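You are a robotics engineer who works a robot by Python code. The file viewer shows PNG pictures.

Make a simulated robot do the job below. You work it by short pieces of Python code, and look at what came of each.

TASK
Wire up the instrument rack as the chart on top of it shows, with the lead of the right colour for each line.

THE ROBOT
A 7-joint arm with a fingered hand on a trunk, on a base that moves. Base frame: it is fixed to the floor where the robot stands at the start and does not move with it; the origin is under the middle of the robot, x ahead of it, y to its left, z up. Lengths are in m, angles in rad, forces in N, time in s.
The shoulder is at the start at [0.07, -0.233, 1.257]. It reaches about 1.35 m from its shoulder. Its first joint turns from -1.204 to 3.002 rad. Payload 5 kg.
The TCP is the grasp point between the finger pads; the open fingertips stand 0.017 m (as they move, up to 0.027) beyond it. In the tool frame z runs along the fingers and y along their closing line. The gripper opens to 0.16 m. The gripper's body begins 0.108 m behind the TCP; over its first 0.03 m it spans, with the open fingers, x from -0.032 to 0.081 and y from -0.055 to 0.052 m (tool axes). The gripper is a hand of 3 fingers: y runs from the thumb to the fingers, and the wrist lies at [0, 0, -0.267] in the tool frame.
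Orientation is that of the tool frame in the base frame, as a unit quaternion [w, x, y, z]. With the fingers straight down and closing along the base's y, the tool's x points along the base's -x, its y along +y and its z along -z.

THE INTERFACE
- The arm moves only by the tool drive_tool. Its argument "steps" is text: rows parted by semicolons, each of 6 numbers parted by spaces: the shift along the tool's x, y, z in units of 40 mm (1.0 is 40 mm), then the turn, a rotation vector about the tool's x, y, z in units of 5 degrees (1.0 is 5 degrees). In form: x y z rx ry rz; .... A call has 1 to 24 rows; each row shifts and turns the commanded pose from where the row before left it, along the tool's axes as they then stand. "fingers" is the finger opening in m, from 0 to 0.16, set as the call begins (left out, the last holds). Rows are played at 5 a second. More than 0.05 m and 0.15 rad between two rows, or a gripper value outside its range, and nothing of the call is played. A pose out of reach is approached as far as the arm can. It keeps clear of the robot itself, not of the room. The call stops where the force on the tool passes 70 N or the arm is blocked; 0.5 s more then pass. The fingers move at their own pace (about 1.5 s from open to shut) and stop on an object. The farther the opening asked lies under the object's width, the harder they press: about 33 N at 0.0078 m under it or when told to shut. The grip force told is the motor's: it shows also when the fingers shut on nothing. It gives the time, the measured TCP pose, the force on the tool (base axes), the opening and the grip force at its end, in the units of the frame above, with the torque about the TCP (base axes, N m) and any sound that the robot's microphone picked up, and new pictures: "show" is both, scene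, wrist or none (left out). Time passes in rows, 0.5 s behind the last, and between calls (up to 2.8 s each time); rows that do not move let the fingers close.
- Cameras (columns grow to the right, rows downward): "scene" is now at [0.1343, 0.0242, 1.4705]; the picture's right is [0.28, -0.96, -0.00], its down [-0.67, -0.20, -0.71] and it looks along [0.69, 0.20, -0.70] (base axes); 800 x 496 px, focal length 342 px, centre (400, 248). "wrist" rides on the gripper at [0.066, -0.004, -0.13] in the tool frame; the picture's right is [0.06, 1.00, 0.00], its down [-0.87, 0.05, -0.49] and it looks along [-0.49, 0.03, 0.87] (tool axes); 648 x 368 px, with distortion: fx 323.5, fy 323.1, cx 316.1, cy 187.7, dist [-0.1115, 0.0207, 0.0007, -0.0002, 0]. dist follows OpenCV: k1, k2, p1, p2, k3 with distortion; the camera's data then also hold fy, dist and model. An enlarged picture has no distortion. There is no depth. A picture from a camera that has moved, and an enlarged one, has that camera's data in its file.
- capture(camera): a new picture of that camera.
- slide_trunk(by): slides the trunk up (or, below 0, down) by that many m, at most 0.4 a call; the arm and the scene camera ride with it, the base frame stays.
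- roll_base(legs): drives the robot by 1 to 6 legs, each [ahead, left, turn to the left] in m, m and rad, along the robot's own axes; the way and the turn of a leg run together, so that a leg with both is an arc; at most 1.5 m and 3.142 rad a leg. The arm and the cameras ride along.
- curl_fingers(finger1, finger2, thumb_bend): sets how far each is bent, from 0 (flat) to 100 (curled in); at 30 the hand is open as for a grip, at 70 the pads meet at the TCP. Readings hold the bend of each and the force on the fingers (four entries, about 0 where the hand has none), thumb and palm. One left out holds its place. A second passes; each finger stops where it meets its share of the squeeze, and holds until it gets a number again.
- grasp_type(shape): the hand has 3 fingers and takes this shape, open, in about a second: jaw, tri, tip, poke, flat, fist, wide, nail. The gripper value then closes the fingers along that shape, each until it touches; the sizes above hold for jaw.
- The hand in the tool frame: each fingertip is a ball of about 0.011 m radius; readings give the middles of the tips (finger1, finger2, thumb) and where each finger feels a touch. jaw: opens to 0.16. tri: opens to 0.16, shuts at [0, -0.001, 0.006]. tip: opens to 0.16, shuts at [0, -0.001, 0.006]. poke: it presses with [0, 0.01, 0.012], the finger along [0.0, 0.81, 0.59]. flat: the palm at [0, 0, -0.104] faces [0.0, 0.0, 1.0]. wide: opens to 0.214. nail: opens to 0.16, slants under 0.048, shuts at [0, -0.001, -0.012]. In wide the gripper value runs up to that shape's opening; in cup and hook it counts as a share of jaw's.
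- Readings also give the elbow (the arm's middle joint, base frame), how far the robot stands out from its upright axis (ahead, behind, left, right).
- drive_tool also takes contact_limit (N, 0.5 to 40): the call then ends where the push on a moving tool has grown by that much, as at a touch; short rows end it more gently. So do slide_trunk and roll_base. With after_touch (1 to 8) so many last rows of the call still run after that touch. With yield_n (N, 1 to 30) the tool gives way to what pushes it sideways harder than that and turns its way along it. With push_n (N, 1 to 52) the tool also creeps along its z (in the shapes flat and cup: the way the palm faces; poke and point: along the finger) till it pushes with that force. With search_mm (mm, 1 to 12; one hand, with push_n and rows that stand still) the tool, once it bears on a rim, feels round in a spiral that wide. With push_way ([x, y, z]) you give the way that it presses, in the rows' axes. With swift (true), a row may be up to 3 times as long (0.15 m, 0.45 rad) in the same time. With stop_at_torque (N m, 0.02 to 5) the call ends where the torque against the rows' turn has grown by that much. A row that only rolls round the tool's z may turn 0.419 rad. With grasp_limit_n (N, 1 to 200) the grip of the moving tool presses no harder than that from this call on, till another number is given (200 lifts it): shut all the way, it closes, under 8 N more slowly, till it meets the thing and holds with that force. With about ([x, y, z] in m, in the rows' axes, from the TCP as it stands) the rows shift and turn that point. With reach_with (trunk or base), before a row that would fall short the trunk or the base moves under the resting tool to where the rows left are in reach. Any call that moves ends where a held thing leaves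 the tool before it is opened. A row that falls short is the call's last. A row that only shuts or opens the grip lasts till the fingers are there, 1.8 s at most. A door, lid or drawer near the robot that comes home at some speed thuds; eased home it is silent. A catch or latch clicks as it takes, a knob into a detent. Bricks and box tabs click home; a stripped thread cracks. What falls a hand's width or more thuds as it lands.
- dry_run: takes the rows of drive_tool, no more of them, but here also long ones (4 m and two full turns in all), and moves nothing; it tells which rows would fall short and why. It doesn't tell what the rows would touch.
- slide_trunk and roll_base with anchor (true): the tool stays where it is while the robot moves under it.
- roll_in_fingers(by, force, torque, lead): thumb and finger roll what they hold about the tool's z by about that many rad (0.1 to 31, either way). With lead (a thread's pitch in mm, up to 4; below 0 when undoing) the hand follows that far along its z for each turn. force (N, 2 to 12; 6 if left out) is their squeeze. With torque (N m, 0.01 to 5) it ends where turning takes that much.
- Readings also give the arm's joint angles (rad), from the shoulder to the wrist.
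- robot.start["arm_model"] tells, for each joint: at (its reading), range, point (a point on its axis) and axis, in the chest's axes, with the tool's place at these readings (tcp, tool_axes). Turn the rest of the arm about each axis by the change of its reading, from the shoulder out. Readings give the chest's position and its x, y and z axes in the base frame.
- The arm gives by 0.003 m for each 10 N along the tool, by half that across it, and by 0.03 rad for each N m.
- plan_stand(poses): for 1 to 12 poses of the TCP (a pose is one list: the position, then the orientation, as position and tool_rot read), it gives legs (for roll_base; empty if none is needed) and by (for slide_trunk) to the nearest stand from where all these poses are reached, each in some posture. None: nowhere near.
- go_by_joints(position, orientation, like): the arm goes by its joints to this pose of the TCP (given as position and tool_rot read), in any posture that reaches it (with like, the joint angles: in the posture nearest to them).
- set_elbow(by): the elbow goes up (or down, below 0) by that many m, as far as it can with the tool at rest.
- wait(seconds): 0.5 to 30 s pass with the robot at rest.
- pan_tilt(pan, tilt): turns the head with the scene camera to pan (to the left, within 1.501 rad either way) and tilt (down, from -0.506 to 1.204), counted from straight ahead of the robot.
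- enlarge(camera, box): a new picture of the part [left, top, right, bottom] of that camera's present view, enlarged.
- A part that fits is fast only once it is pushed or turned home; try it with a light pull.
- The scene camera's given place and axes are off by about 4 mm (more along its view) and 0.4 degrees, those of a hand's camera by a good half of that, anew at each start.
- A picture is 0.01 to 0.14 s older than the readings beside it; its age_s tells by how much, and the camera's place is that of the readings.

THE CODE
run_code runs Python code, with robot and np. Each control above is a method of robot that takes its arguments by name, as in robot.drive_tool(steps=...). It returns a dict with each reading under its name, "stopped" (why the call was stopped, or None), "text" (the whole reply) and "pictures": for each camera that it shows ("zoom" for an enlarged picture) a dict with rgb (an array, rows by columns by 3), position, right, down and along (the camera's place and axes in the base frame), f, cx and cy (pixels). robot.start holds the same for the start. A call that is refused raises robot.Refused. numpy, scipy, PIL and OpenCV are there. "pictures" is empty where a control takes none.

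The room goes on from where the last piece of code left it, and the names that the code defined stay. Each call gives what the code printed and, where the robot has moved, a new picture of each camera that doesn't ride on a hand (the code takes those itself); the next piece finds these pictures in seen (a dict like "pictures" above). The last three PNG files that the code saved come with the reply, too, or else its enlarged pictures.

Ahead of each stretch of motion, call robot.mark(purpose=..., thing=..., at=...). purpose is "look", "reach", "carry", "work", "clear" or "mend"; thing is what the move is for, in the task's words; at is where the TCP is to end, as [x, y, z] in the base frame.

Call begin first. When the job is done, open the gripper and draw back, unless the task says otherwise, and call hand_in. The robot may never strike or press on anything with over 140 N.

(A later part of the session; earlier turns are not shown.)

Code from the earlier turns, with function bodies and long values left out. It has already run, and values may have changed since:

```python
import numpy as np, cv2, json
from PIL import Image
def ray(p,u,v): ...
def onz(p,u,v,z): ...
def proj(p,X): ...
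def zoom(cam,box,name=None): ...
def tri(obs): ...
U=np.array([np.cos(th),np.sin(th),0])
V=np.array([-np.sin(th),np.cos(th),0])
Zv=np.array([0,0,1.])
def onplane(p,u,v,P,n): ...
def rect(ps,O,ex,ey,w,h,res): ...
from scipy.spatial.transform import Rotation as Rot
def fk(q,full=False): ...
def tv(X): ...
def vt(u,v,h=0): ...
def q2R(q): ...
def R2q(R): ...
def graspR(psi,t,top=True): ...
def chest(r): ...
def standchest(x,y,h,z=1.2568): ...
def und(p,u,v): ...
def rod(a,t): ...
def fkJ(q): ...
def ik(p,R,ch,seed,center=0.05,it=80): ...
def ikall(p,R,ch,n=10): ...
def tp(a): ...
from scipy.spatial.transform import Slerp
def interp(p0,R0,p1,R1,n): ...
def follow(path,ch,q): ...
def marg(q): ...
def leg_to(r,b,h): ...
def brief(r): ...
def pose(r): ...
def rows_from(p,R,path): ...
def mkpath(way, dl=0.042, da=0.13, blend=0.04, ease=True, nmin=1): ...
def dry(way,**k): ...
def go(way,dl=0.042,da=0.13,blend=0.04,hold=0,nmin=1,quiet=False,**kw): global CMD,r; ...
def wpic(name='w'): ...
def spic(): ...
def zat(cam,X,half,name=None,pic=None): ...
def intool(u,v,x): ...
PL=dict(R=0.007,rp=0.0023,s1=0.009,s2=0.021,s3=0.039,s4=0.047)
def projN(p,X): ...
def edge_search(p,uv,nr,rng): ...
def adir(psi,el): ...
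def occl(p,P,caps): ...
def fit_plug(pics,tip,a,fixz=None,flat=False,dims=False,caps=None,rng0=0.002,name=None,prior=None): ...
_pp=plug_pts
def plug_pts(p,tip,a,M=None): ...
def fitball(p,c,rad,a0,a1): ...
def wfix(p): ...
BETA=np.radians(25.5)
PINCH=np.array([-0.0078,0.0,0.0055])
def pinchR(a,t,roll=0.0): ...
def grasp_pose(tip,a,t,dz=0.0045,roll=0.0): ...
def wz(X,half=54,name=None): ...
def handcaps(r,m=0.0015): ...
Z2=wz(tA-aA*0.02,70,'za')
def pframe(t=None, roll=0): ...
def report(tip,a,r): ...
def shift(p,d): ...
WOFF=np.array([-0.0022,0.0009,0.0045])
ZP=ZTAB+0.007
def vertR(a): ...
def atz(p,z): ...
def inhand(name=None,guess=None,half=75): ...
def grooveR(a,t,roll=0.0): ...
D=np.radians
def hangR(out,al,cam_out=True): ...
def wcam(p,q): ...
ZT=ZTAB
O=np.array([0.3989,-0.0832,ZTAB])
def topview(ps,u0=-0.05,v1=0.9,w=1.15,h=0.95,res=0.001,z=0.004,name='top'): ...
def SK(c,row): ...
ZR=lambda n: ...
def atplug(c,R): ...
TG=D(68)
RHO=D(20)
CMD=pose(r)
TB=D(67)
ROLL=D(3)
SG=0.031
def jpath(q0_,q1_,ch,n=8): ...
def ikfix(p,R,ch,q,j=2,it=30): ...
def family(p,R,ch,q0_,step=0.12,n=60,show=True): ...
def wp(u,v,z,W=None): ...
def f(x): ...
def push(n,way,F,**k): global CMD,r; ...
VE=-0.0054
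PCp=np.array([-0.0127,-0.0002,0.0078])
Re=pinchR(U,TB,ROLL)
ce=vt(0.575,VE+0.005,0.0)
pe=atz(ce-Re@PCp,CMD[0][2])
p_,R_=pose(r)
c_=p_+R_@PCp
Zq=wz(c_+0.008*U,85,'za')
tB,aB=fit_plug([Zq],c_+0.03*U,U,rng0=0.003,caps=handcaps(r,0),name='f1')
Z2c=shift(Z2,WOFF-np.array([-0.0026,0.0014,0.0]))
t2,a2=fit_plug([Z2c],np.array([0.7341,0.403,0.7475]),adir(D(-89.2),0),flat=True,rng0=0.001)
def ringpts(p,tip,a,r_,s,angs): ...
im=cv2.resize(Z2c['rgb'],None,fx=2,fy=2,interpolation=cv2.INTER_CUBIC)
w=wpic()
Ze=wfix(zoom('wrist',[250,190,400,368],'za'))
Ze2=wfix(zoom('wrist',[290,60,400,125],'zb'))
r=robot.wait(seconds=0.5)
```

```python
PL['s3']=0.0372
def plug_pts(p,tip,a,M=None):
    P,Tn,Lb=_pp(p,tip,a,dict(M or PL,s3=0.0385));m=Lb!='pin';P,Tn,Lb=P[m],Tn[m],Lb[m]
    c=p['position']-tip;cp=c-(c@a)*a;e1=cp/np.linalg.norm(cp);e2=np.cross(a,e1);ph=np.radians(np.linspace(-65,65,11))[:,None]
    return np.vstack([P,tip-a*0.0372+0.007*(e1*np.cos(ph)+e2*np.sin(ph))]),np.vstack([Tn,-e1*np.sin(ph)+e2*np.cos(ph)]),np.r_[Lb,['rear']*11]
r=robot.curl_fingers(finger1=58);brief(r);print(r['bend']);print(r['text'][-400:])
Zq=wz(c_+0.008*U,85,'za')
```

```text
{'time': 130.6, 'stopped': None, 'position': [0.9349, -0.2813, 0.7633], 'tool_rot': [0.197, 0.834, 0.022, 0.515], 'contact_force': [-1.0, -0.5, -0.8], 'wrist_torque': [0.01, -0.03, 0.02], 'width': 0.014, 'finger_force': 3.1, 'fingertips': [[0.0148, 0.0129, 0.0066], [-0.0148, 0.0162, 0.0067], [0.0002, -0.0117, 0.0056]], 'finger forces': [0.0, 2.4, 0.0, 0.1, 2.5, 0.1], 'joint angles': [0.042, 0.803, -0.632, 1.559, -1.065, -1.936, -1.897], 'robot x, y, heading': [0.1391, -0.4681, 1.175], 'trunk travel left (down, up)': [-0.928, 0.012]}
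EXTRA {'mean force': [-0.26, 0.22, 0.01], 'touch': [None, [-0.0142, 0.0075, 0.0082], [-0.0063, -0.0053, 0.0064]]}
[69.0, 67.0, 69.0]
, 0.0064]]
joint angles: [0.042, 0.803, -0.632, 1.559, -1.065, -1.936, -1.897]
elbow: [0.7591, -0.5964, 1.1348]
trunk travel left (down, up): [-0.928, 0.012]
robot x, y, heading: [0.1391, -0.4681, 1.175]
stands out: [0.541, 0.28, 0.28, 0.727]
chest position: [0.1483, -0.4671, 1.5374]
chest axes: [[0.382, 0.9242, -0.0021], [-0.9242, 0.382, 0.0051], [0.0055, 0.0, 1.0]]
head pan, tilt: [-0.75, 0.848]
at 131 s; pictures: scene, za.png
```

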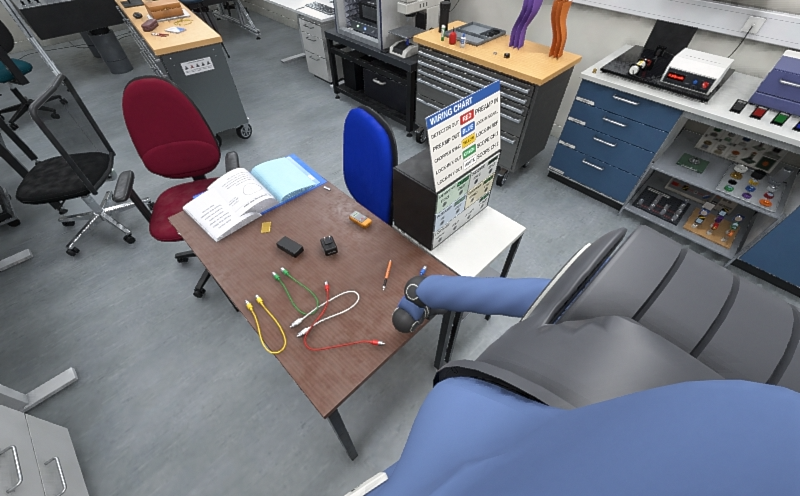

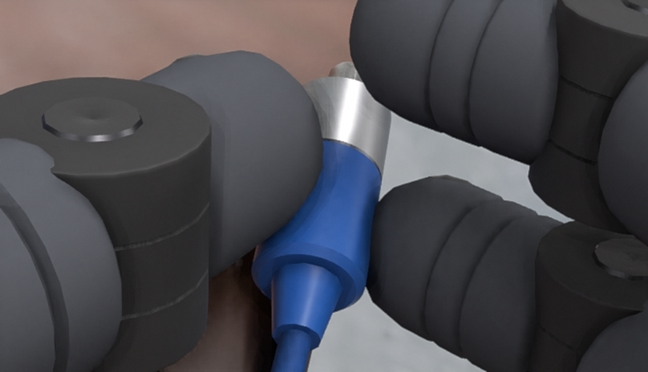

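```python
tB,aB=fit_plug([Zq],tB,aB,rng0=0.002,caps=handcaps(r,0));report(tB,aB,r);print(tv(tB))
robot.mark(purpose='work',thing='blue lead',at=list(map(float,vt(0.575,-0.012,0.006))))
r=robot.curl_fingers(finger1=51);print(r['fingertips'],r['finger forces'])
VE=-0.0070
def seat_path(R0,th_tool,u_th,X0,ztab,n=10,XF=-0.0118,Hth=0.0116,tg=None,rho=None):
    R1=grooveR(U,tg or TG,rho or RHO);sl=Slerp([0,1],Rot.from_matrix([R0,R1]));out=[]
    for k in np.linspace(0,1,n+1)[1:]:
        R=sl(k).as_matrix();X=X0+(XF-X0)*(0.35*k+0.65*k**2.2)
        Tw=vt(u_th,VE-X,0);Tw[2]=ztab+Hth+0.0008*(1-k)
        out.append((Tw-R@th_tool,R))
    return out
def xsec(p,R,th_tool,ztab):
    T=p+R@th_tool;X,Z=VE-tv(T)[1],T[2]-ztab
    xs=np.linspace(-0.03,0.0069,3000);zs=np.where(xs<0,0.007,np.sqrt(np.maximum(0.007**2-xs**2,0)))
    m=xs>X;i=np.argmin(np.abs(np.hypot(xs-X,zs-Z)-0.0178)+~m);P=np.array([xs[i],zs[i]])
    ys=np.linspace(0.03,0.005,500);F=p+(R@np.array([np.full(500,-0.015),ys,np.full(500,0.006)])).T;FX=VE-(F-O)@V;FZ=F[:,2]-ztab
    j=np.argmax(np.hypot(FX-P[0],FZ-P[1])<0.0168);cl=FX[j]-0.0105 if FZ[j]<0 else np.hypot(FX[j],FZ[j])-0.0105
    print('th %.1f %.1f plug %.1f %.1f f2 %.1f %.1f y2 %.1f clear %.1f'%tuple(1000*np.array([X,Z,P[0],P[1],FX[j],FZ[j],ys[j],cl])))
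tht=np.array([0.0,-0.0125,0.0052])
p_,R_=pose(r);Tw=p_+R_@np.array(r['fingertips'][2]);print('thumb',tv(Tw),Tw[2])
sp=seat_path(CMD[1],tht,tv(Tw)[0],VE-tv(Tw)[1],0.7412)
for p,R in sp:xsec(p,R,tht,0.7412)
```

```text
plug tip [ 0.9576 -0.2921  0.7542] psi -20.7 el -6.9 n 30 med res px 0.59 
f1 s 14.3 right 3.9 up 22.0 | f2 s 21.2 right 18.5 up -3.0 | th s 22.0 right -13.1 up 0.3 | 
[0.5965 0.002  0.0147]
[[0.0156, 0.018, 0.006], [-0.0148, 0.0162, 0.0067], [0.0002, -0.0124, 0.0039]] [0.0, 2.5, 0.0, 0.0, 2.5, 0.0]
thumb [0.573  0.0157 0.018 ] 0.7574860954289383
th -22.3 12.3 plug -5.3 7.0 f2 11.5 7.5 y2 18.1 clear 3.2
th -21.8 12.2 plug -4.7 7.0 f2 11.9 5.1 y2 18.5 clear 2.5
th -21.1 12.2 plug -4.0 7.0 f2 12.2 2.7 y2 18.7 clear 2.0
th -20.2 12.1 plug -3.2 7.0 f2 12.2 0.3 y2 18.6 clear 1.7
th -19.3 12.0 plug -2.2 7.0 f2 11.9 -2.0 y2 18.3 clear 1.4
th -18.1 11.9 plug -1.0 7.0 f2 11.5 -4.2 y2 17.8 clear 1.0
th -16.8 11.8 plug 0.3 7.0 f2 10.6 -6.2 y2 16.9 clear 0.1
th -15.3 11.8 plug 1.8 6.8 f2 9.7 -8.0 y2 15.9 clear -0.8
th -13.7 11.7 plug 3.3 6.2 f2 9.1 -9.6 y2 15.1 clear -1.4
th -11.8 11.6 plug 4.8 5.1 f2 9.1 -11.1 y2 14.9 clear -1.4
at 132 s; pictures: scene
```

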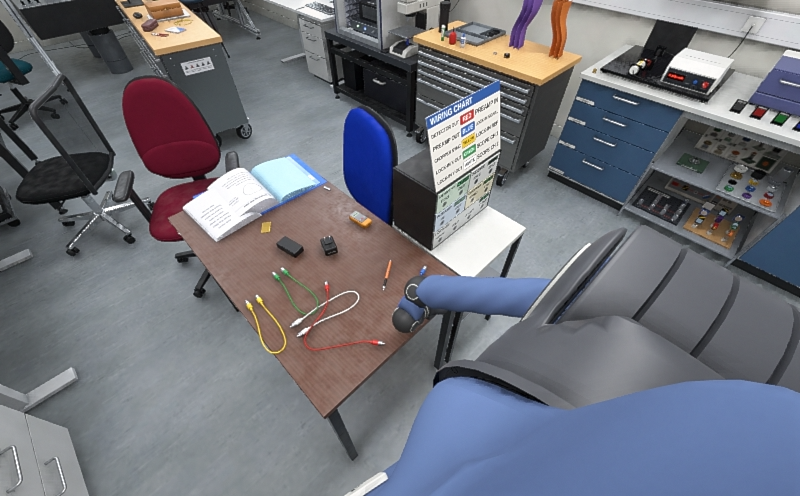

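```python
for tg in (68,65):
  for rho in (10,14,18,22):
    R=grooveR(U,D(tg),D(rho))
    for X in np.arange(-0.018,-0.005,0.0002):
        T=np.array([X,0.0116]);xs=np.linspace(-0.01,0.0069,1500);zs=np.where(xs<0,0.007,np.sqrt(np.maximum(0.007**2-xs**2,0)))
        i=np.argmin(np.abs(np.hypot(xs-X,zs-T[1])-0.0182));P=np.array([xs[i],zs[i]])
        yh=np.array([np.cos(D(rho)),-np.sin(D(rho))]);xh=np.array([np.sin(D(rho)),np.cos(D(rho))]);off_=(P-T)@xh;w_=0.015*np.sin(D(tg))
        F=T+yh*((P-T)@yh+np.sqrt(0.0171**2-(w_+off_)**2))-xh*w_
        if F[0]>=0.0105: print(tg,rho,'X %.1f offset %.1f'%(X*1000,off_*1000),P*1000);break
```

```text
68 10 X -16.4 offset -1.6 [1.184  6.8991]
68 14 X -14.4 offset -0.9 [3.0217 6.3142]
68 18 X -12.6 offset -0.6 [4.4986 5.3631]
68 22 X -11.0 offset -0.7 [5.6147 4.1803]
65 10 X -16.8 offset -1.5 [0.8007 6.9541]
65 14 X -14.8 offset -0.7 [2.6609 6.4745]
65 18 X -12.8 offset -0.5 [4.3408 5.4916]
65 22 X -11.2 offset -0.5 [5.4907 4.3419]
at 132 s; pictures: none, as the robot has not moved
```

```python
RHO=D(17)
go([(CMD[0]-0.007*Zv,CMD[1])],dl=0.001,contact_limit=2)
p_,R_=pose(r);Tw=p_+R_@np.array(r['fingertips'][2]);print('thumb',tv(Tw),Tw[2])
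```

```text
{'time': 133.6, 'stopped': "stopped in row 8: the force on the tool changed by as much as was asked; the commanded pose now lies on the row's line, as far along as the tool got", 'position': [0.9364, -0.2815, 0.7604], 'tool_rot': [0.197, 0.834, 0.022, 0.515], 'contact_force': [-0.3, 0.7, 1.2], 'wrist_torque': [0.01, -0.02, -0.03], 'width': 0.0192, 'finger_force': 3.1, 'fingertips': [[0.0152, 0.0187, 0.0063], [-0.0148, 0.0162, 0.0067], [0.0002, -0.0124, 0.0039]], 'finger forces': [0.1, 3.2, 0.0, 0.1, 3.3, 0.0], 'joint angles': [0.049, 0.803, -0.642, 1.55, -1.066, -1.93, -1.89], 'robot x, y, heading': [0.1391, -0.4681, 1.175], 'trunk travel left (down, up)': [-0.928, 0.012]}
EXTRA {'touch': [None, [-0.0137, 0.0063, 0.0071], [-0.0076, -0.0047, 0.0058]], "joints allow a turn about the tool's z of": [6.283, -1.222], 'stopped in row 8': "the force on the tool changed by as much as was asked; the commanded pose now lies on the row's line, as far along as the tool got"}
err mm [0.6431 0.1101 2.2   ] deg [-0.139   0.1666  0.0846]
thumb [0.5744 0.0161 0.0152] 0.7546860954289383
at 134 s; pictures: scene
```

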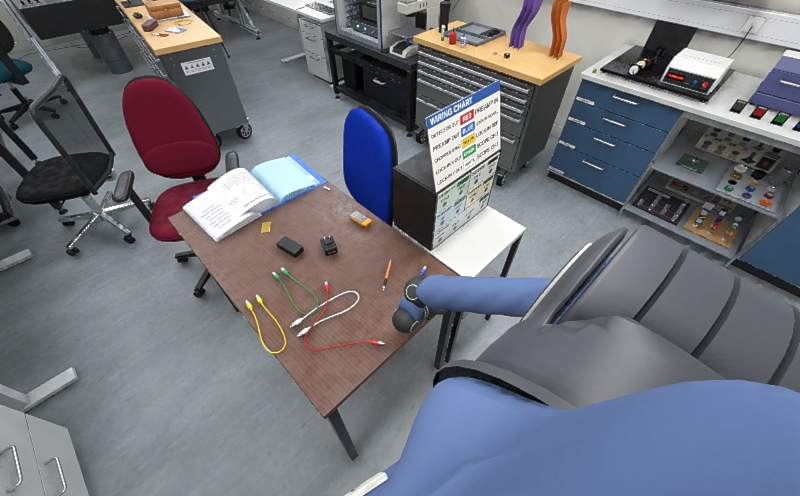

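```python
CMD=(pose(r)[0],CMD[1])
sp=seat_path(CMD[1],tht,tv(Tw)[0],VE-tv(Tw)[1],0.7410,n=10,XF=-0.0128)
def play(path,**kw):
    global r,CMD
    r=robot.drive_tool(steps='; '.join(rows_from(*CMD,path)),**kw);CMD=path[-1] if not r['stopped'] else pose(r);brief(r)
d=robot.dry_run(steps='; '.join(rows_from(*CMD,sp)));print(d['text'])
if 'every row' in d['text']:
    play(sp)
    p_,R_=pose(r)
    for f_ in r['fingertips']:
        X=tv(p_+R_@np.array(f_));print('X %.1f Z %.1f'%((VE-X[1])*1000,X[2]*1000))
    w=wpic();Zq=wz(p_+R_@np.array([0.004,0.004,0.015]),85,'za')
```

```text
every row is in reach
fingertips at the last pose, as now bent (base frame): [[0.931, -0.315, 0.756], [0.925, -0.301, 0.73], [0.936, -0.281, 0.753]]
{'time': 136.2, 'stopped': 'stopped in row 10: the held thing left the tool; the commanded pose is now the measured one', 'position': [0.9283, -0.293, 0.7506], 'tool_rot': [-0.015, 0.794, -0.224, 0.565], 'contact_force': [0.3, 0.0, 0.1], 'wrist_torque': [-0.03, 0.01, -0.02], 'width': 0.0317, 'finger_force': 1.3, 'fingertips': [[0.0156, 0.0343, 0.0072], [-0.0143, 0.0141, 0.0063], [0.0001, -0.01, 0.0039]], 'finger forces': [0.1, 1.4, 0.1, 0.0, 0.1, 0.1], 'joint angles': [0.15, 0.902, -0.939, 1.581, -0.88, -1.874, -1.225], 'robot x, y, heading': [0.1391, -0.4681, 1.175], 'trunk travel left (down, up)': [-0.928, 0.012]}
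EXTRA {'touch': [None, [-0.0154, 0.0054, 0.0074], None], "joints allow a turn about the tool's z of": [5.585, -2.094], 'stopped in row 10': 'the held thing left the tool; the commanded pose is now the measured one'}
X 38.3 Z 12.9
X 11.3 Z -7.8
X -7.9 Z 12.6
at 136 s; pictures: scene, w.png, za.png
```

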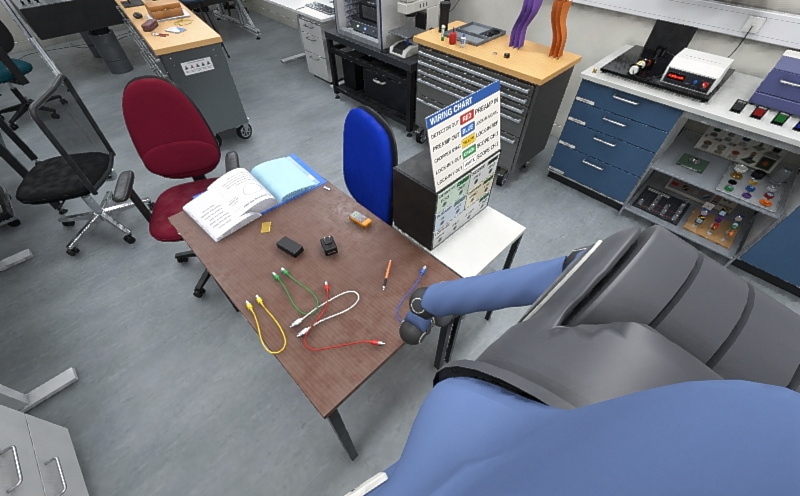

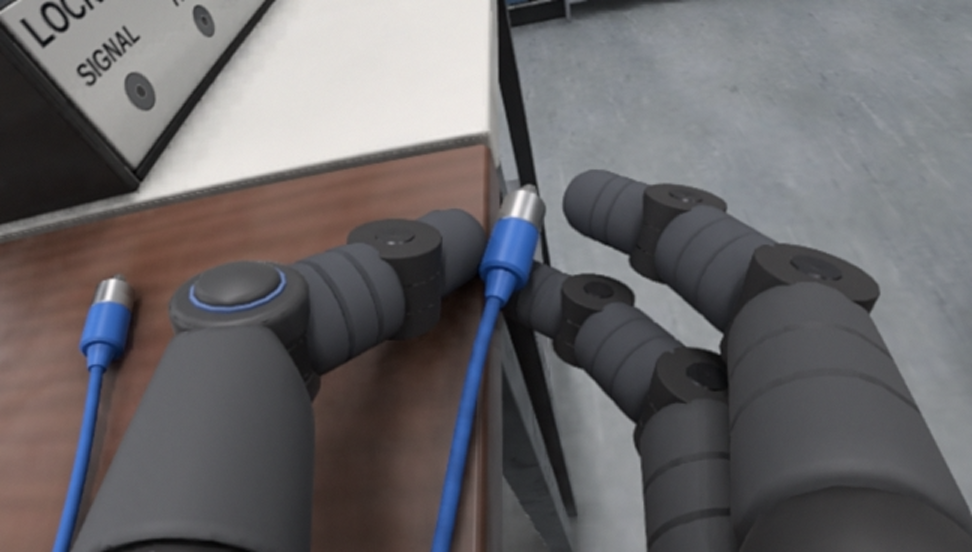

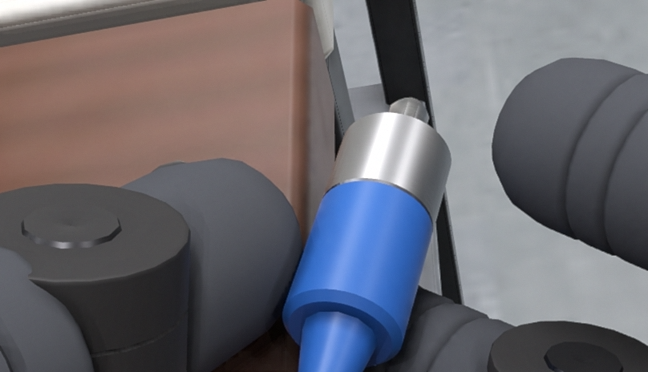

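```python
def tooltip(u,v,dist,Z): 
    o,d=ray(Z,u,v);return o+d*dist
res=[]
for dist in (0.165,0.172,0.179):
    t0_=tooltip(408,100,dist,Zq);t1_=tooltip(340,345,dist-0.025,Zq);a0=(t0_-t1_)/np.linalg.norm(t0_-t1_)
    t_,a_=fit_plug([Zq],t0_,a0,rng0=0.0015,caps=handcaps(r,0),name='f1');report(t_,a_,r)
    print('  tool',R_.T@(t_-p_),R_.T@a_,'X,Z tip',(VE-tv(t_)[1]),tv(t_)[2],'rear',(VE-tv(t_-0.037*a_)[1]),tv(t_-0.037*a_)[2])
```

```text
plug tip [ 0.9491 -0.317   0.7487] psi -36.0 el 0.5 n 55 med res px 0.81 
f1 s 9.2 right 24.4 up 3.7 | f2 s 28.1 right 1.6 up -16.8 | th s 30.0 right -17.8 up 3.6 | 
  tool [0.0127 0.015  0.0249] [0.4384 0.2525 0.8626] X,Z tip 0.017218059168507306 0.009244449795417387 rear 0.00743535887680733 0.0089143220501251
plug tip [ 0.9491 -0.317   0.7487] psi -36.0 el 0.5 n 55 med res px 0.70 
f1 s 9.2 right 24.4 up 3.8 | f2 s 28.2 right 1.6 up -16.8 | th s 30.0 right -17.8 up 3.6 | 
  tool [0.0127 0.015  0.025 ] [0.4381 0.2522 0.8628] X,Z tip 0.017204458427939363 0.009192319630966117 rear 0.007438164209435 0.008869901984050466
plug tip [ 0.949  -0.317   0.7488] psi -36.1 el 0.5 n 55 med res px 0.74 
f1 s 9.1 right 24.4 up 3.7 | f2 s 28.1 right 1.6 up -16.8 | th s 29.9 right -17.8 up 3.5 | 
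  tool [0.0127 0.0151 0.0249] [0.4378 0.2531 0.8627] X,Z tip 0.017230897255365897 0.009267563723056371 rear 0.007433944738663218 0.008966565025970485
at 136 s; pictures: f1.png
```

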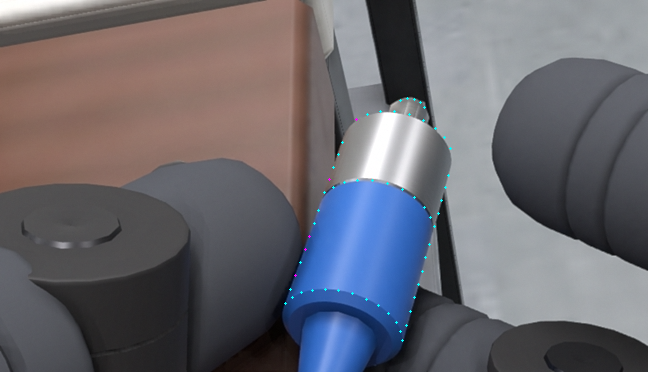

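```python
robot.mark(purpose='mend',thing='blue lead',at=list(map(float,pose(r)[0])))
r=robot.curl_fingers(finger1=68);print(r['fingertips'],r['finger forces'],r['bend'])
for i in range(3):
    if r['fingertips'][0][1]<0.0185 or r['finger forces'][0]>0.8:break
    r=robot.wait(seconds=1.2);print(r['fingertips'],r['finger forces'],r['bend'])
brief(r)
Zq=wz(p_+R_@np.array([0.004,0.004,0.015]),85,'za')
```

```text
[[0.0151, 0.0265, 0.0083], [-0.0143, 0.0141, 0.0063], [0.0001, -0.01, 0.0039]] [0.0, 1.7, 0.0, 0.0, 0.2, 0.0] [62.0, 68.0, 70.0]
[[0.0151, 0.0159, 0.0068], [-0.0143, 0.0141, 0.0063], [0.0001, -0.01, 0.0039]] [1.1, 1.9, 0.1, 0.0, 0.9, 0.0] [67.0, 68.0, 70.0]
{'time': 138.7, 'stopped': None, 'position': [0.9284, -0.2929, 0.7506], 'tool_rot': [-0.014, 0.794, -0.224, 0.565], 'contact_force': [-1.1, -1.3, 0.2], 'wrist_torque': [-0.01, 0.02, -0.01], 'width': 0.0153, 'finger_force': 1.8, 'fingertips': [[0.0151, 0.0159, 0.0068], [-0.0143, 0.0141, 0.0063], [0.0001, -0.01, 0.0039]], 'finger forces': [1.1, 1.9, 0.1, 0.0, 0.9, 0.0], 'joint angles': [0.15, 0.902, -0.939, 1.581, -0.88, -1.874, -1.225], 'robot x, y, heading': [0.1391, -0.4681, 1.175], 'trunk travel left (down, up)': [-0.928, 0.012]}
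EXTRA {'mean force': [-0.75, -1.55, 0.1], 'touch': [[0.0072, 0.0118, 0.0077], [-0.0155, 0.0054, 0.0064], [0.0009, 0.0009, 0.0042]]}
at 139 s; pictures: scene, za.png
```

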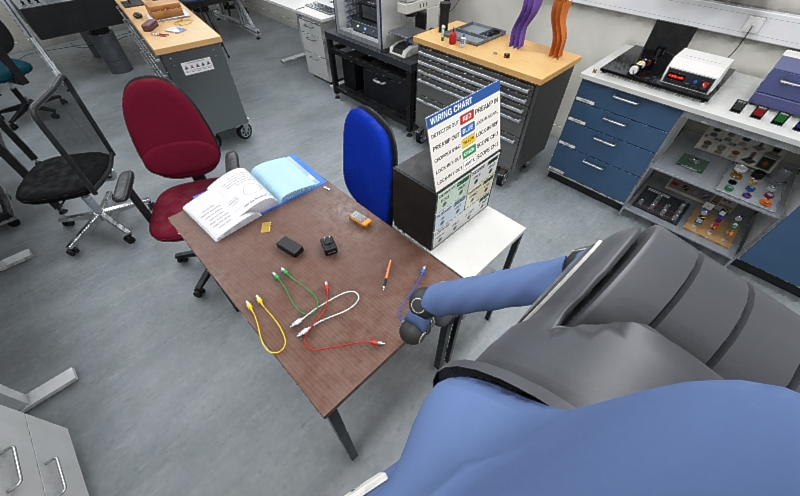

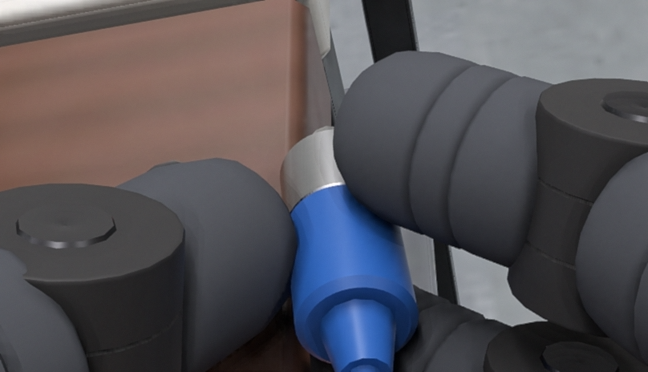

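```python
CMD=(pose(r)[0],sp[-1][1])
robot.mark(purpose='carry',thing='blue lead',at=list(map(float,vt(0.694,0.16,0.033))))
go([(CMD[0]-0.003*V+0.004*Zv,CMD[1])],fingers=0.0,grasp_limit_n=15,nmin=2,hold=2)
def contact_prior(r,w=400):
    p,R=pose(r);C=[p+R@np.array(f) for f in r['fingertips']]
    def f(tip,a):
        d=[np.linalg.norm(np.cross(c-tip,a)) for c in C];return (np.array(d)-np.array([0.0163,0.0163,0.0172]))*w
    return f
def inhand(guess,name='f1',half=70,prior=True,rng0=0.002):
    p,R=pose(r);t0,a0=guess
    Z=wz(p+R@(t0-a0*0.024),half,'za')
    t,a=fit_plug([Z],p+R@t0,R@a0,caps=handcaps(r,-0.001),rng0=rng0,name=name,prior=contact_prior(r) if prior else None);report(t,a,r)
    t,a=R.T@(t-p),R.T@a;print('in hand',t*1000,a,'alpha %.1f side %.1f'%(np.degrees(np.arctan2(a[0],a[2])),np.degrees(np.arcsin(a[1]))));return t,a
a0=np.array([0.2,-0.05,0.98]);a0/=np.linalg.norm(a0)
G=inhand((np.array([0,0.005,0.005])+a0*0.03,a0))
```

```text
{'time': 140.1, 'stopped': None, 'position': [0.9274, -0.2948, 0.7547], 'tool_rot': [-0.014, 0.794, -0.224, 0.565], 'contact_force': [-0.7, -1.5, -0.4], 'wrist_torque': [-0.01, -0.01, 0.0], 'width': 0.0006, 'finger_force': 10.4, 'fingertips': [[0.0155, 0.007, 0.0035], [-0.015, 0.0104, 0.0057], [0.0, -0.0073, 0.0023]], 'finger forces': [0.0, 3.7, 0.0, 0.0, 2.8, 0.0], 'joint angles': [0.138, 0.908, -0.927, 1.595, -0.876, -1.881, -1.232], 'robot x, y, heading': [0.1391, -0.4681, 1.175], 'trunk travel left (down, up)': [-0.928, 0.012]}
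EXTRA {'mean force': [-0.37, -0.3, -0.27], 'touch': [None, [-0.0119, 0.0059, 0.0068], [0.0036, 0.0017, 0.002]], "joints allow a turn about the tool's z of": [5.585, -2.094]}
err mm [0.0604 0.9063 0.1   ] deg [-0.9289  0.4204  0.0148]
plug tip [ 0.9626 -0.3076  0.7535] psi -9.6 el 3.9 n 10 med res px 0.61 
f1 s 29.1 right 5.1 up 13.9 | f2 s 39.3 right -1.4 up -14.4 | th s 33.1 right -13.5 up 4.7 | 
in hand [12.8533 -0.0939 35.197 ] [ 0.3788 -0.204   0.9027] alpha 22.8 side -11.8
at 140 s; pictures: scene, za.png, f1.png
```

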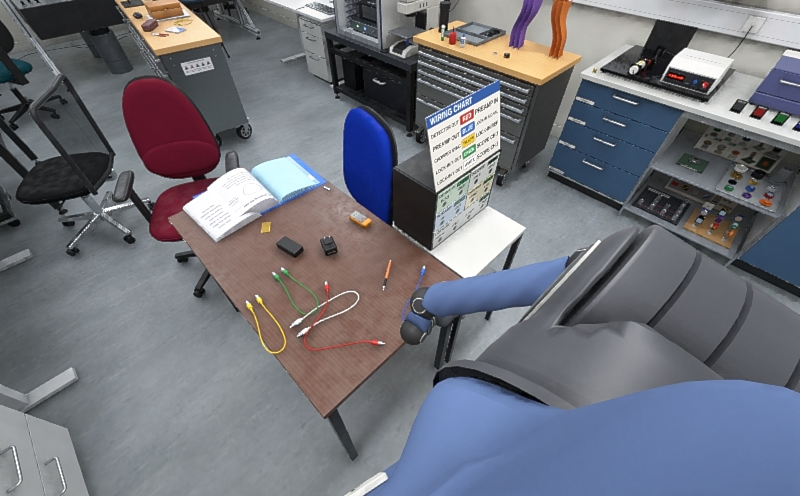

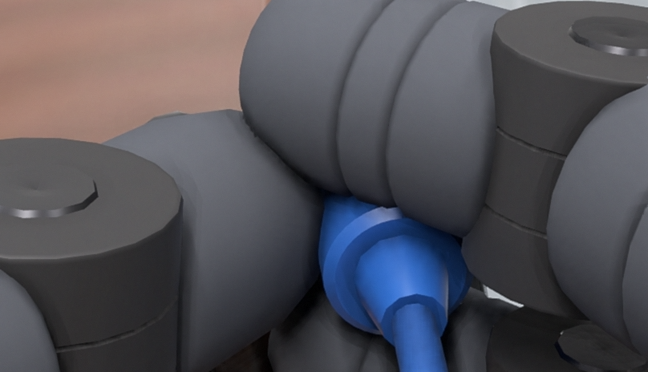

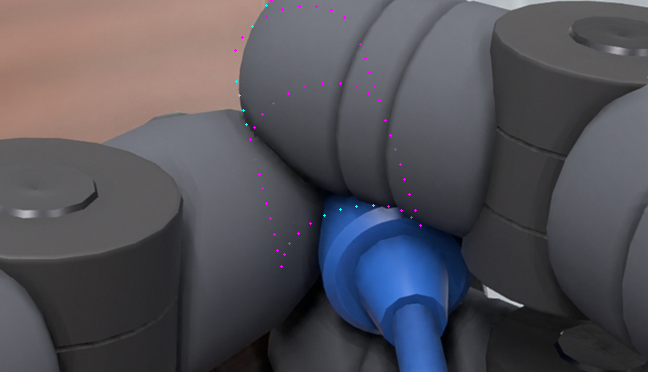

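```python
p_,R_=pose(r)
w=wpic();Zq=wz(p_+R_@np.array([-0.002,0.008,-0.003]),54,'za');print(Zq['f'],Zq['cx'],Zq['cy'])
Zs=zat('scene',p_,67,'zb');print(r['text'])
```

```text
1924.5 186.1 244.6
time: 140.1
position: [0.9274, -0.2948, 0.7547]
tool_rot: [-0.014, 0.794, -0.224, 0.565]
contact_force: [-0.7, -1.5, -0.4]
mean force: [-0.37, -0.3, -0.27]
wrist_torque: [-0.01, -0.01, 0.0]
width: 0.0006
finger_force: 10.4
shape: tip
bend: [72.0, 70.0, 72.0]
finger forces: [0.0, 3.7, 0.0, 0.0, 2.8, 0.0]
fingertips: [[0.0155, 0.007, 0.0035], [-0.015, 0.0104, 0.0057], [0.0, -0.0073, 0.0023]]
touch: [-, [-0.0119, 0.0059, 0.0068], [0.0036, 0.0017, 0.002]]
joint angles: [0.138, 0.908, -0.927, 1.595, -0.876, -1.881, -1.232]
elbow: [0.8026, -0.5839, 1.1757]
joints allow a turn about the tool's z of: [5.585, -2.094]
trunk travel left (down, up): [-0.928, 0.012]
robot x, y, heading: [0.1391, -0.4681, 1.175]
stands out: [0.523, 0.28, 0.28, 0.762]
chest position: [0.1486, -0.4675, 1.5374]
chest axes: [[0.3821, 0.9241, -0.002], [-0.9241, 0.3821, 0.0054], [0.0057, -0.0002, 1.0]]
head pan, tilt: [-0.75, 0.848]
at 140 s; pictures: w.png, za.png, zb.png
```

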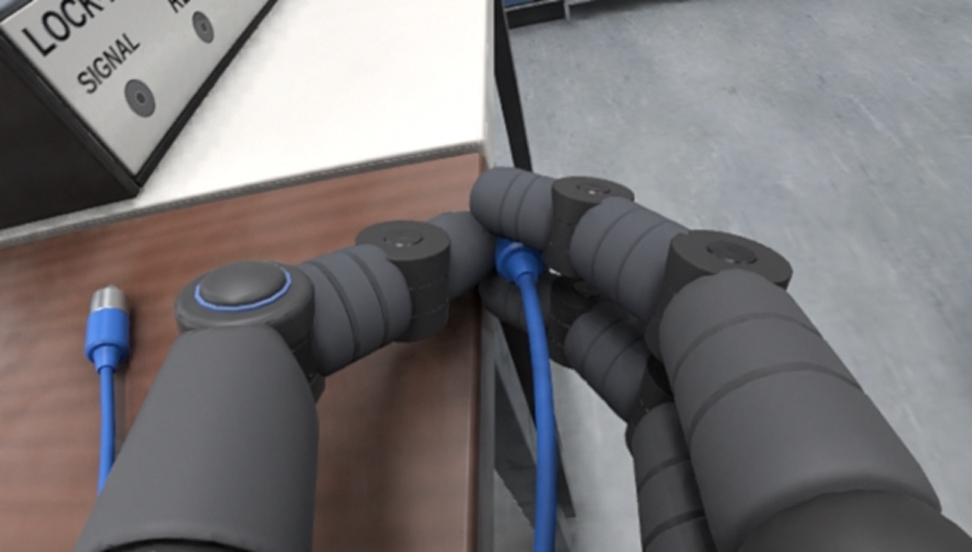

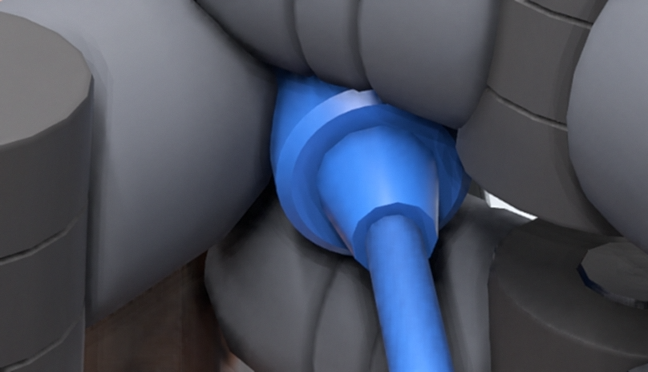

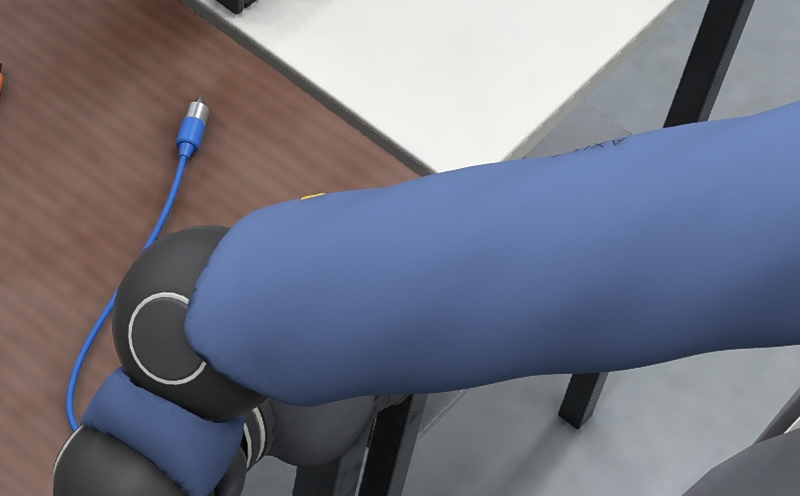

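```python
TB=D(71);ROLL=D(3)
robot.mark(purpose='mend',thing='blue lead',at=list(map(float,vt(0.575,0.012,0.02))))
tht2=np.array([0,-0.0073,0.0023]);CMD=(pose(r)[0],CMD[1])
Tw=CMD[0]+CMD[1]@tht2;print(VE-tv(Tw)[1],tv(Tw))
Re=pinchR(U,TB,ROLL);uT=tv(Tw)[0]
def at_th(u,X,h,R,t=tht2): return (vt(u,VE-X,h)-R@t,R)
way=[at_th(uT,-0.006,0.023,Re),at_th(uT,-0.030,0.022,Re),at_th(uT,-0.031,0.0185,Re)]
d=dry(way)
if 'every row' in d['text']:
    go(way,dl=0.008,da=0.09,blend=0.003)
    w=wpic()
```

```text
-0.0031044287793975606 [ 0.5713 -0.0039  0.0165]
7 rows; dry: every row is in reach
fingertips at the last pose, as now bent (base frame): [[0.947, -0.271, 0.776], [0.936, -0.283, 0.75], [0.941, -0.262, 0.758]]
{'time': 143.0, 'stopped': None, 'position': [0.9374, -0.267, 0.7627], 'tool_rot': [0.215, 0.813, 0.026, 0.54], 'contact_force': [-0.6, 0.0, 2.0], 'wrist_torque': [-0.06, -0.03, -0.01], 'width': 0.0, 'finger_force': 15.0, 'fingertips': [[0.015, 0.0051, 0.0053], [-0.0149, 0.0082, 0.0052], [-0.0001, -0.0064, 0.0034]], 'finger forces': [0.0, 6.4, 0.1, 0.0, 0.1, 0.1], 'joint angles': [0.094, 0.775, -0.682, 1.492, -1.051, -1.995, -1.911], 'robot x, y, heading': [0.1391, -0.4681, 1.175], 'trunk travel left (down, up)': [-0.928, 0.012]}
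EXTRA {'touch': [None, [-0.0141, 0.0052, 0.0089], None], "joints allow a turn about the tool's z of": [6.283, -1.047]}
err mm [-0.9401  1.6232  1.3398] deg [-1.1038  0.3241  0.1835]
at 143 s; pictures: scene, w.png
```

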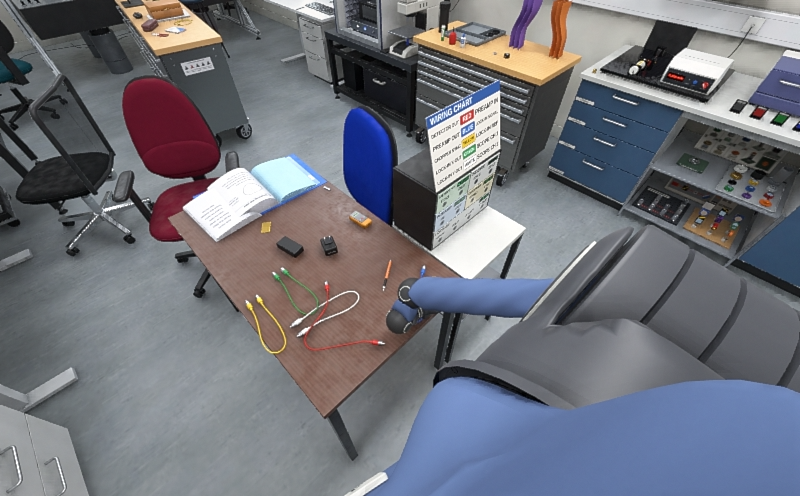

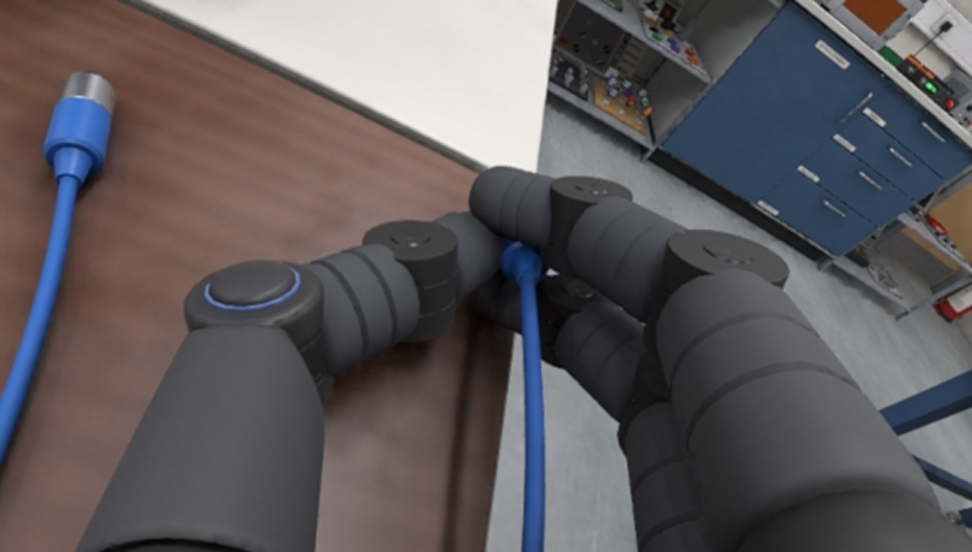

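```python
go([(CMD[0]+0.012*V+0.002*Zv,Re)],nmin=2,quiet=True)
go([(CMD[0]-0.003*Zv,Re)],fingers=0.018,nmin=3,hold=1)
p_,R_=pose(r);c_=p_+R_@PINCH
w=wpic();Zq=wz(c_+0.005*U,85,'za')
```

```text
{'time': 145.8, 'stopped': None, 'position': [0.9418, -0.2564, 0.7613], 'tool_rot': [0.214, 0.814, 0.026, 0.54], 'contact_force': [-0.2, 0.4, 3.3], 'wrist_torque': [0.08, -0.01, 0.04], 'width': 0.0165, 'finger_force': 0.0, 'fingertips': [[0.0153, 0.0203, 0.0072], [-0.0145, 0.0194, 0.0064], [0.0009, -0.0202, 0.0047]], 'finger forces': [1.5, 1.4, 0.0, 0.0, 2.3, 0.0], 'joint angles': [0.12, 0.768, -0.696, 1.471, -1.058, -1.988, -1.906], 'robot x, y, heading': [0.1391, -0.4681, 1.175], 'trunk travel left (down, up)': [-0.928, 0.012]}
EXTRA {'touch': [[0.0079, 0.0261, -0.0004], [-0.0058, 0.0252, 0.001], [-0.0091, -0.0253, 0.0128]], "joints allow a turn about the tool's z of": [6.283, -1.047]}
err mm [-0.7818  0.9979  0.9398] deg [-0.9861  0.3882  0.2433]
at 146 s; pictures: scene, w.png, za.png
```

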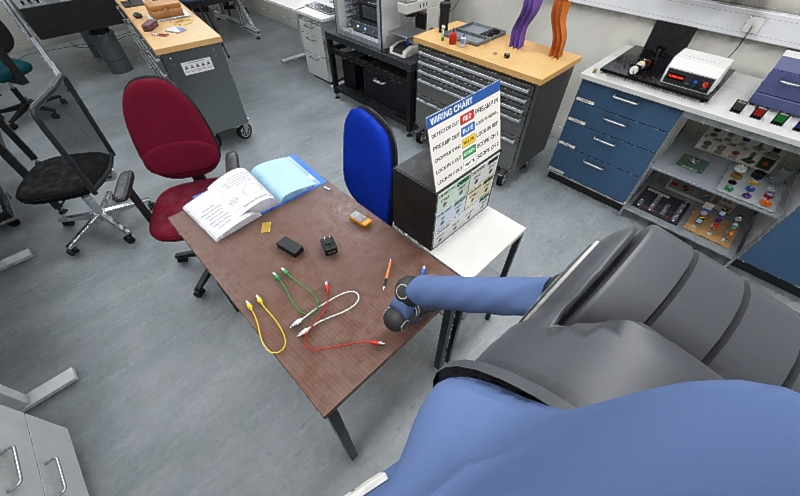

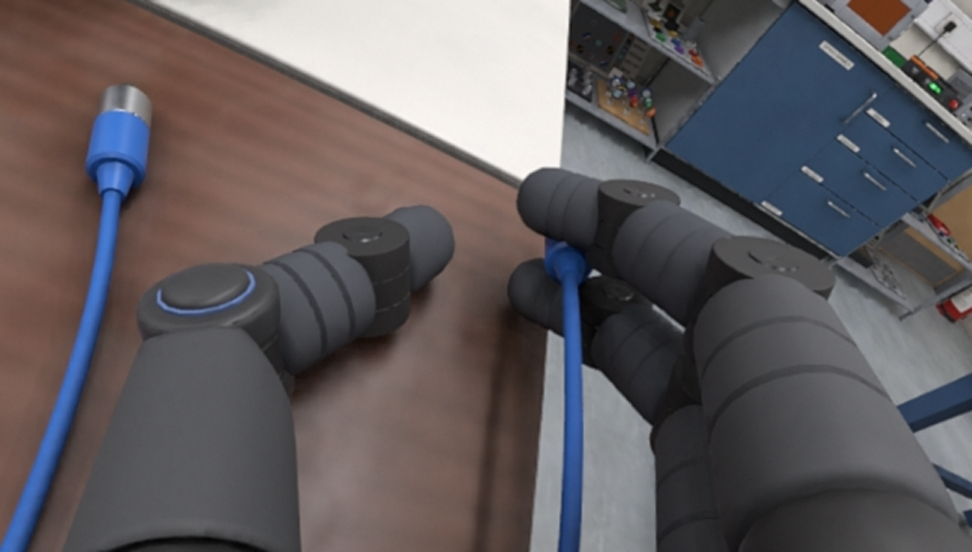

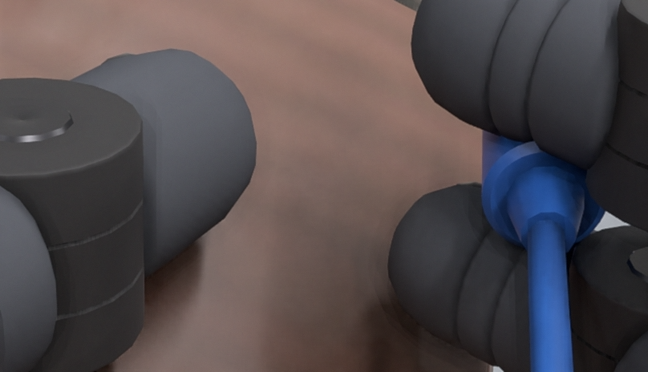

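```python
go([(CMD[0]+0.026*V+0.002*Zv,Re)],dl=0.015,nmin=2,quiet=True)
r=robot.curl_fingers(finger2=52);brief(r)
p_,R_=pose(r);c_=p_+R_@PINCH
w=wpic();Zq=wz(c_+0.005*U-0.015*V,95,'za')
```

```text
{'time': 148.2, 'stopped': None, 'position': [0.9509, -0.2329, 0.761], 'tool_rot': [0.215, 0.814, 0.026, 0.54], 'contact_force': [0.9, 0.0, 2.0], 'wrist_torque': [0.04, 0.0, -0.01], 'width': 0.0282, 'finger_force': 0.4, 'fingertips': [[0.0149, 0.0198, 0.0061], [-0.0143, 0.0442, 0.0068], [0.0003, -0.0221, 0.0047]], 'finger forces': [0.0, 0.1, 0.0, 0.0, 1.1, 0.0], 'joint angles': [0.171, 0.752, -0.716, 1.429, -1.072, -1.977, -1.909], 'robot x, y, heading': [0.1391, -0.4681, 1.175], 'trunk travel left (down, up)': [-0.928, 0.012]}
EXTRA {'mean force': [0.19, -0.72, 1.17], 'touch': [None, None, [-0.0087, -0.026, 0.0107]]}
at 148 s; pictures: scene, w.png, za.png
```

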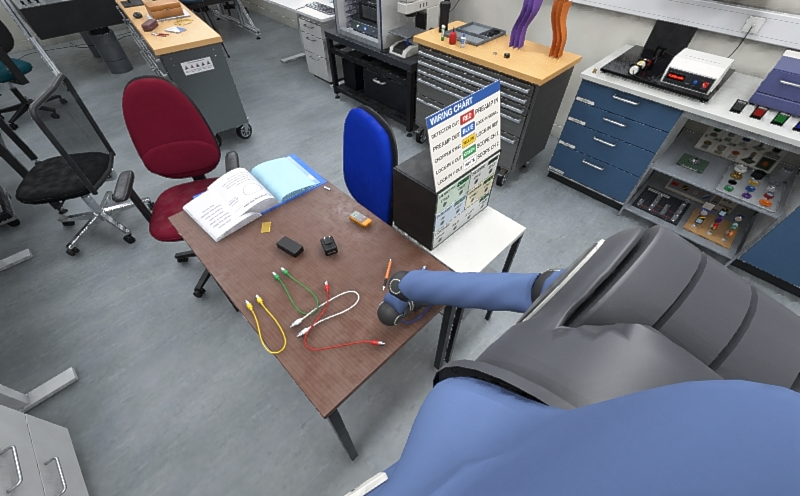

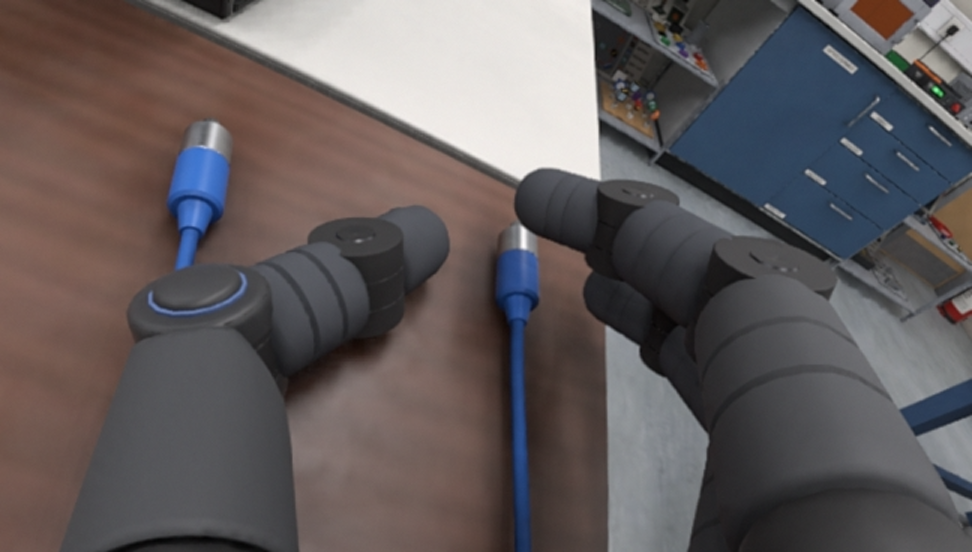

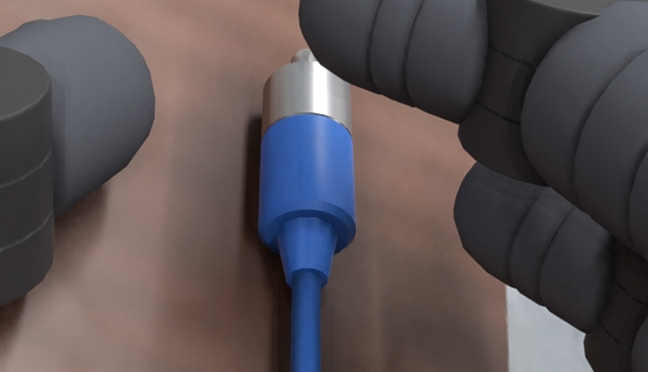

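```python
brief(r)
```

```text
{'time': 148.2, 'stopped': None, 'position': [0.9509, -0.2329, 0.761], 'tool_rot': [0.215, 0.814, 0.026, 0.54], 'contact_force': [0.9, 0.0, 2.0], 'wrist_torque': [0.04, 0.0, -0.01], 'width': 0.0282, 'finger_force': 0.4, 'fingertips': [[0.0149, 0.0198, 0.0061], [-0.0143, 0.0442, 0.0068], [0.0003, -0.0221, 0.0047]], 'finger forces': [0.0, 0.1, 0.0, 0.0, 1.1, 0.0], 'joint angles': [0.171, 0.752, -0.716, 1.429, -1.072, -1.977, -1.909], 'robot x, y, heading': [0.1391, -0.4681, 1.175], 'trunk travel left (down, up)': [-0.928, 0.012]}
EXTRA {'mean force': [0.19, -0.72, 1.17], 'touch': [None, None, [-0.0087, -0.026, 0.0107]]}
at 148 s; pictures: none, as the robot has not moved
```

```python
print(PINCH,BETA,np.degrees(BETA),SG,PL,TB,ROLL,U,V if 'V' in globals() else None)
w=wpic('w')
Z=wz(vt(0.58,0.03,0.007),70,'za')
```

```text
[-0.0078  0.      0.0055] 0.44505895925855404 25.5 0.031 {'R': 0.007, 'rp': 0.0025, 's1': 0.0088, 's2': 0.0205, 's3': 0.0372, 's4': 0.047} 1.239183768915974 0.05235987755982989 [ 0.9354 -0.3535  0.    ] [0.3535 0.9354 0.    ]
at 148 s; pictures: w.png, za.png
```

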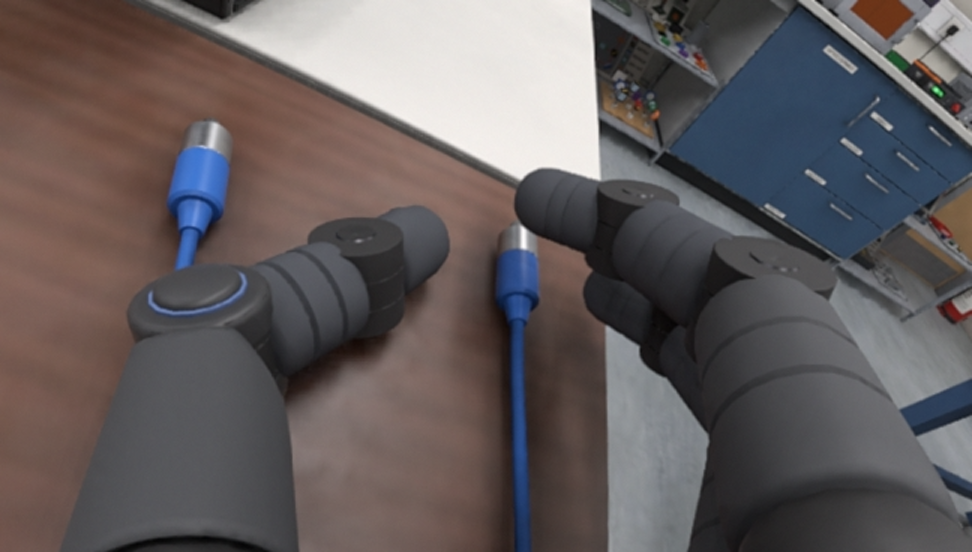

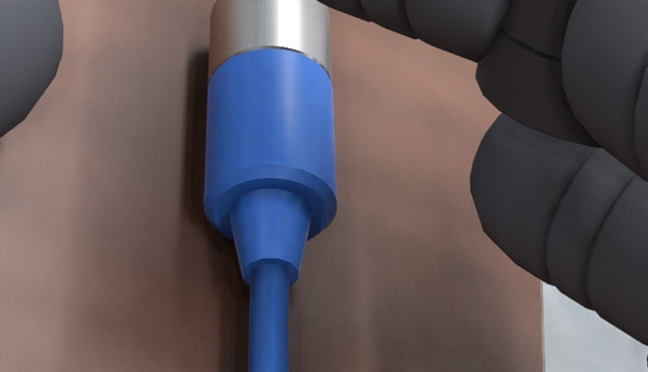

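```python
Wn=wfix(w)
a_=wp(517,228,ZP+0.004);b_=wp(518,315,ZP)
print(tv(a_),tv(b_),tv(wp(521,540,ZT+0.003)))
a0=(a_-b_);a0[2]=0;a0/=np.linalg.norm(a0)
tip0=b_+a0*0.046;tip0[2]=ZP
Z=wz(tip0-a0*0.024,60,'za')
tipA,aA=fit_plug([Z],tip0,a0,fixz=ZP,flat=True,caps=handcaps(r,-0.001),rng0=0.003,name='f1')
print(tv(tipA),np.degrees(np.arctan2(aA@V,aA@U)));report(tipA,aA,r)
print('edge',tv(wp(600,200,ZT)),tv(wp(607,540,ZT)))
S=spic();Image.fromarray(cv2.resize(S['rgb'],None,fx=1.5,fy=1.5)).save('s.png')
```

```text
[0.6035 0.0419 0.011 ] [0.5681 0.0351 0.007 ] [0.5028 0.0241 0.003 ]
plug tip [ 0.9847 -0.2609  0.7467] psi -13.4 el 0.0 n 49 med res px 1.20 
[0.6108 0.0408 0.0072] 7.327320806870778
f1 s 28.1 right -5.9 up 32.7 | f2 s 36.8 right 27.4 up 16.4 | th s 35.4 right -39.5 up 4.7 | 
edge [ 0.6682 -0.0043  0.    ] [ 0.5105 -0.0046  0.    ]
at 148 s; pictures: za.png, f1.png, s.png
```

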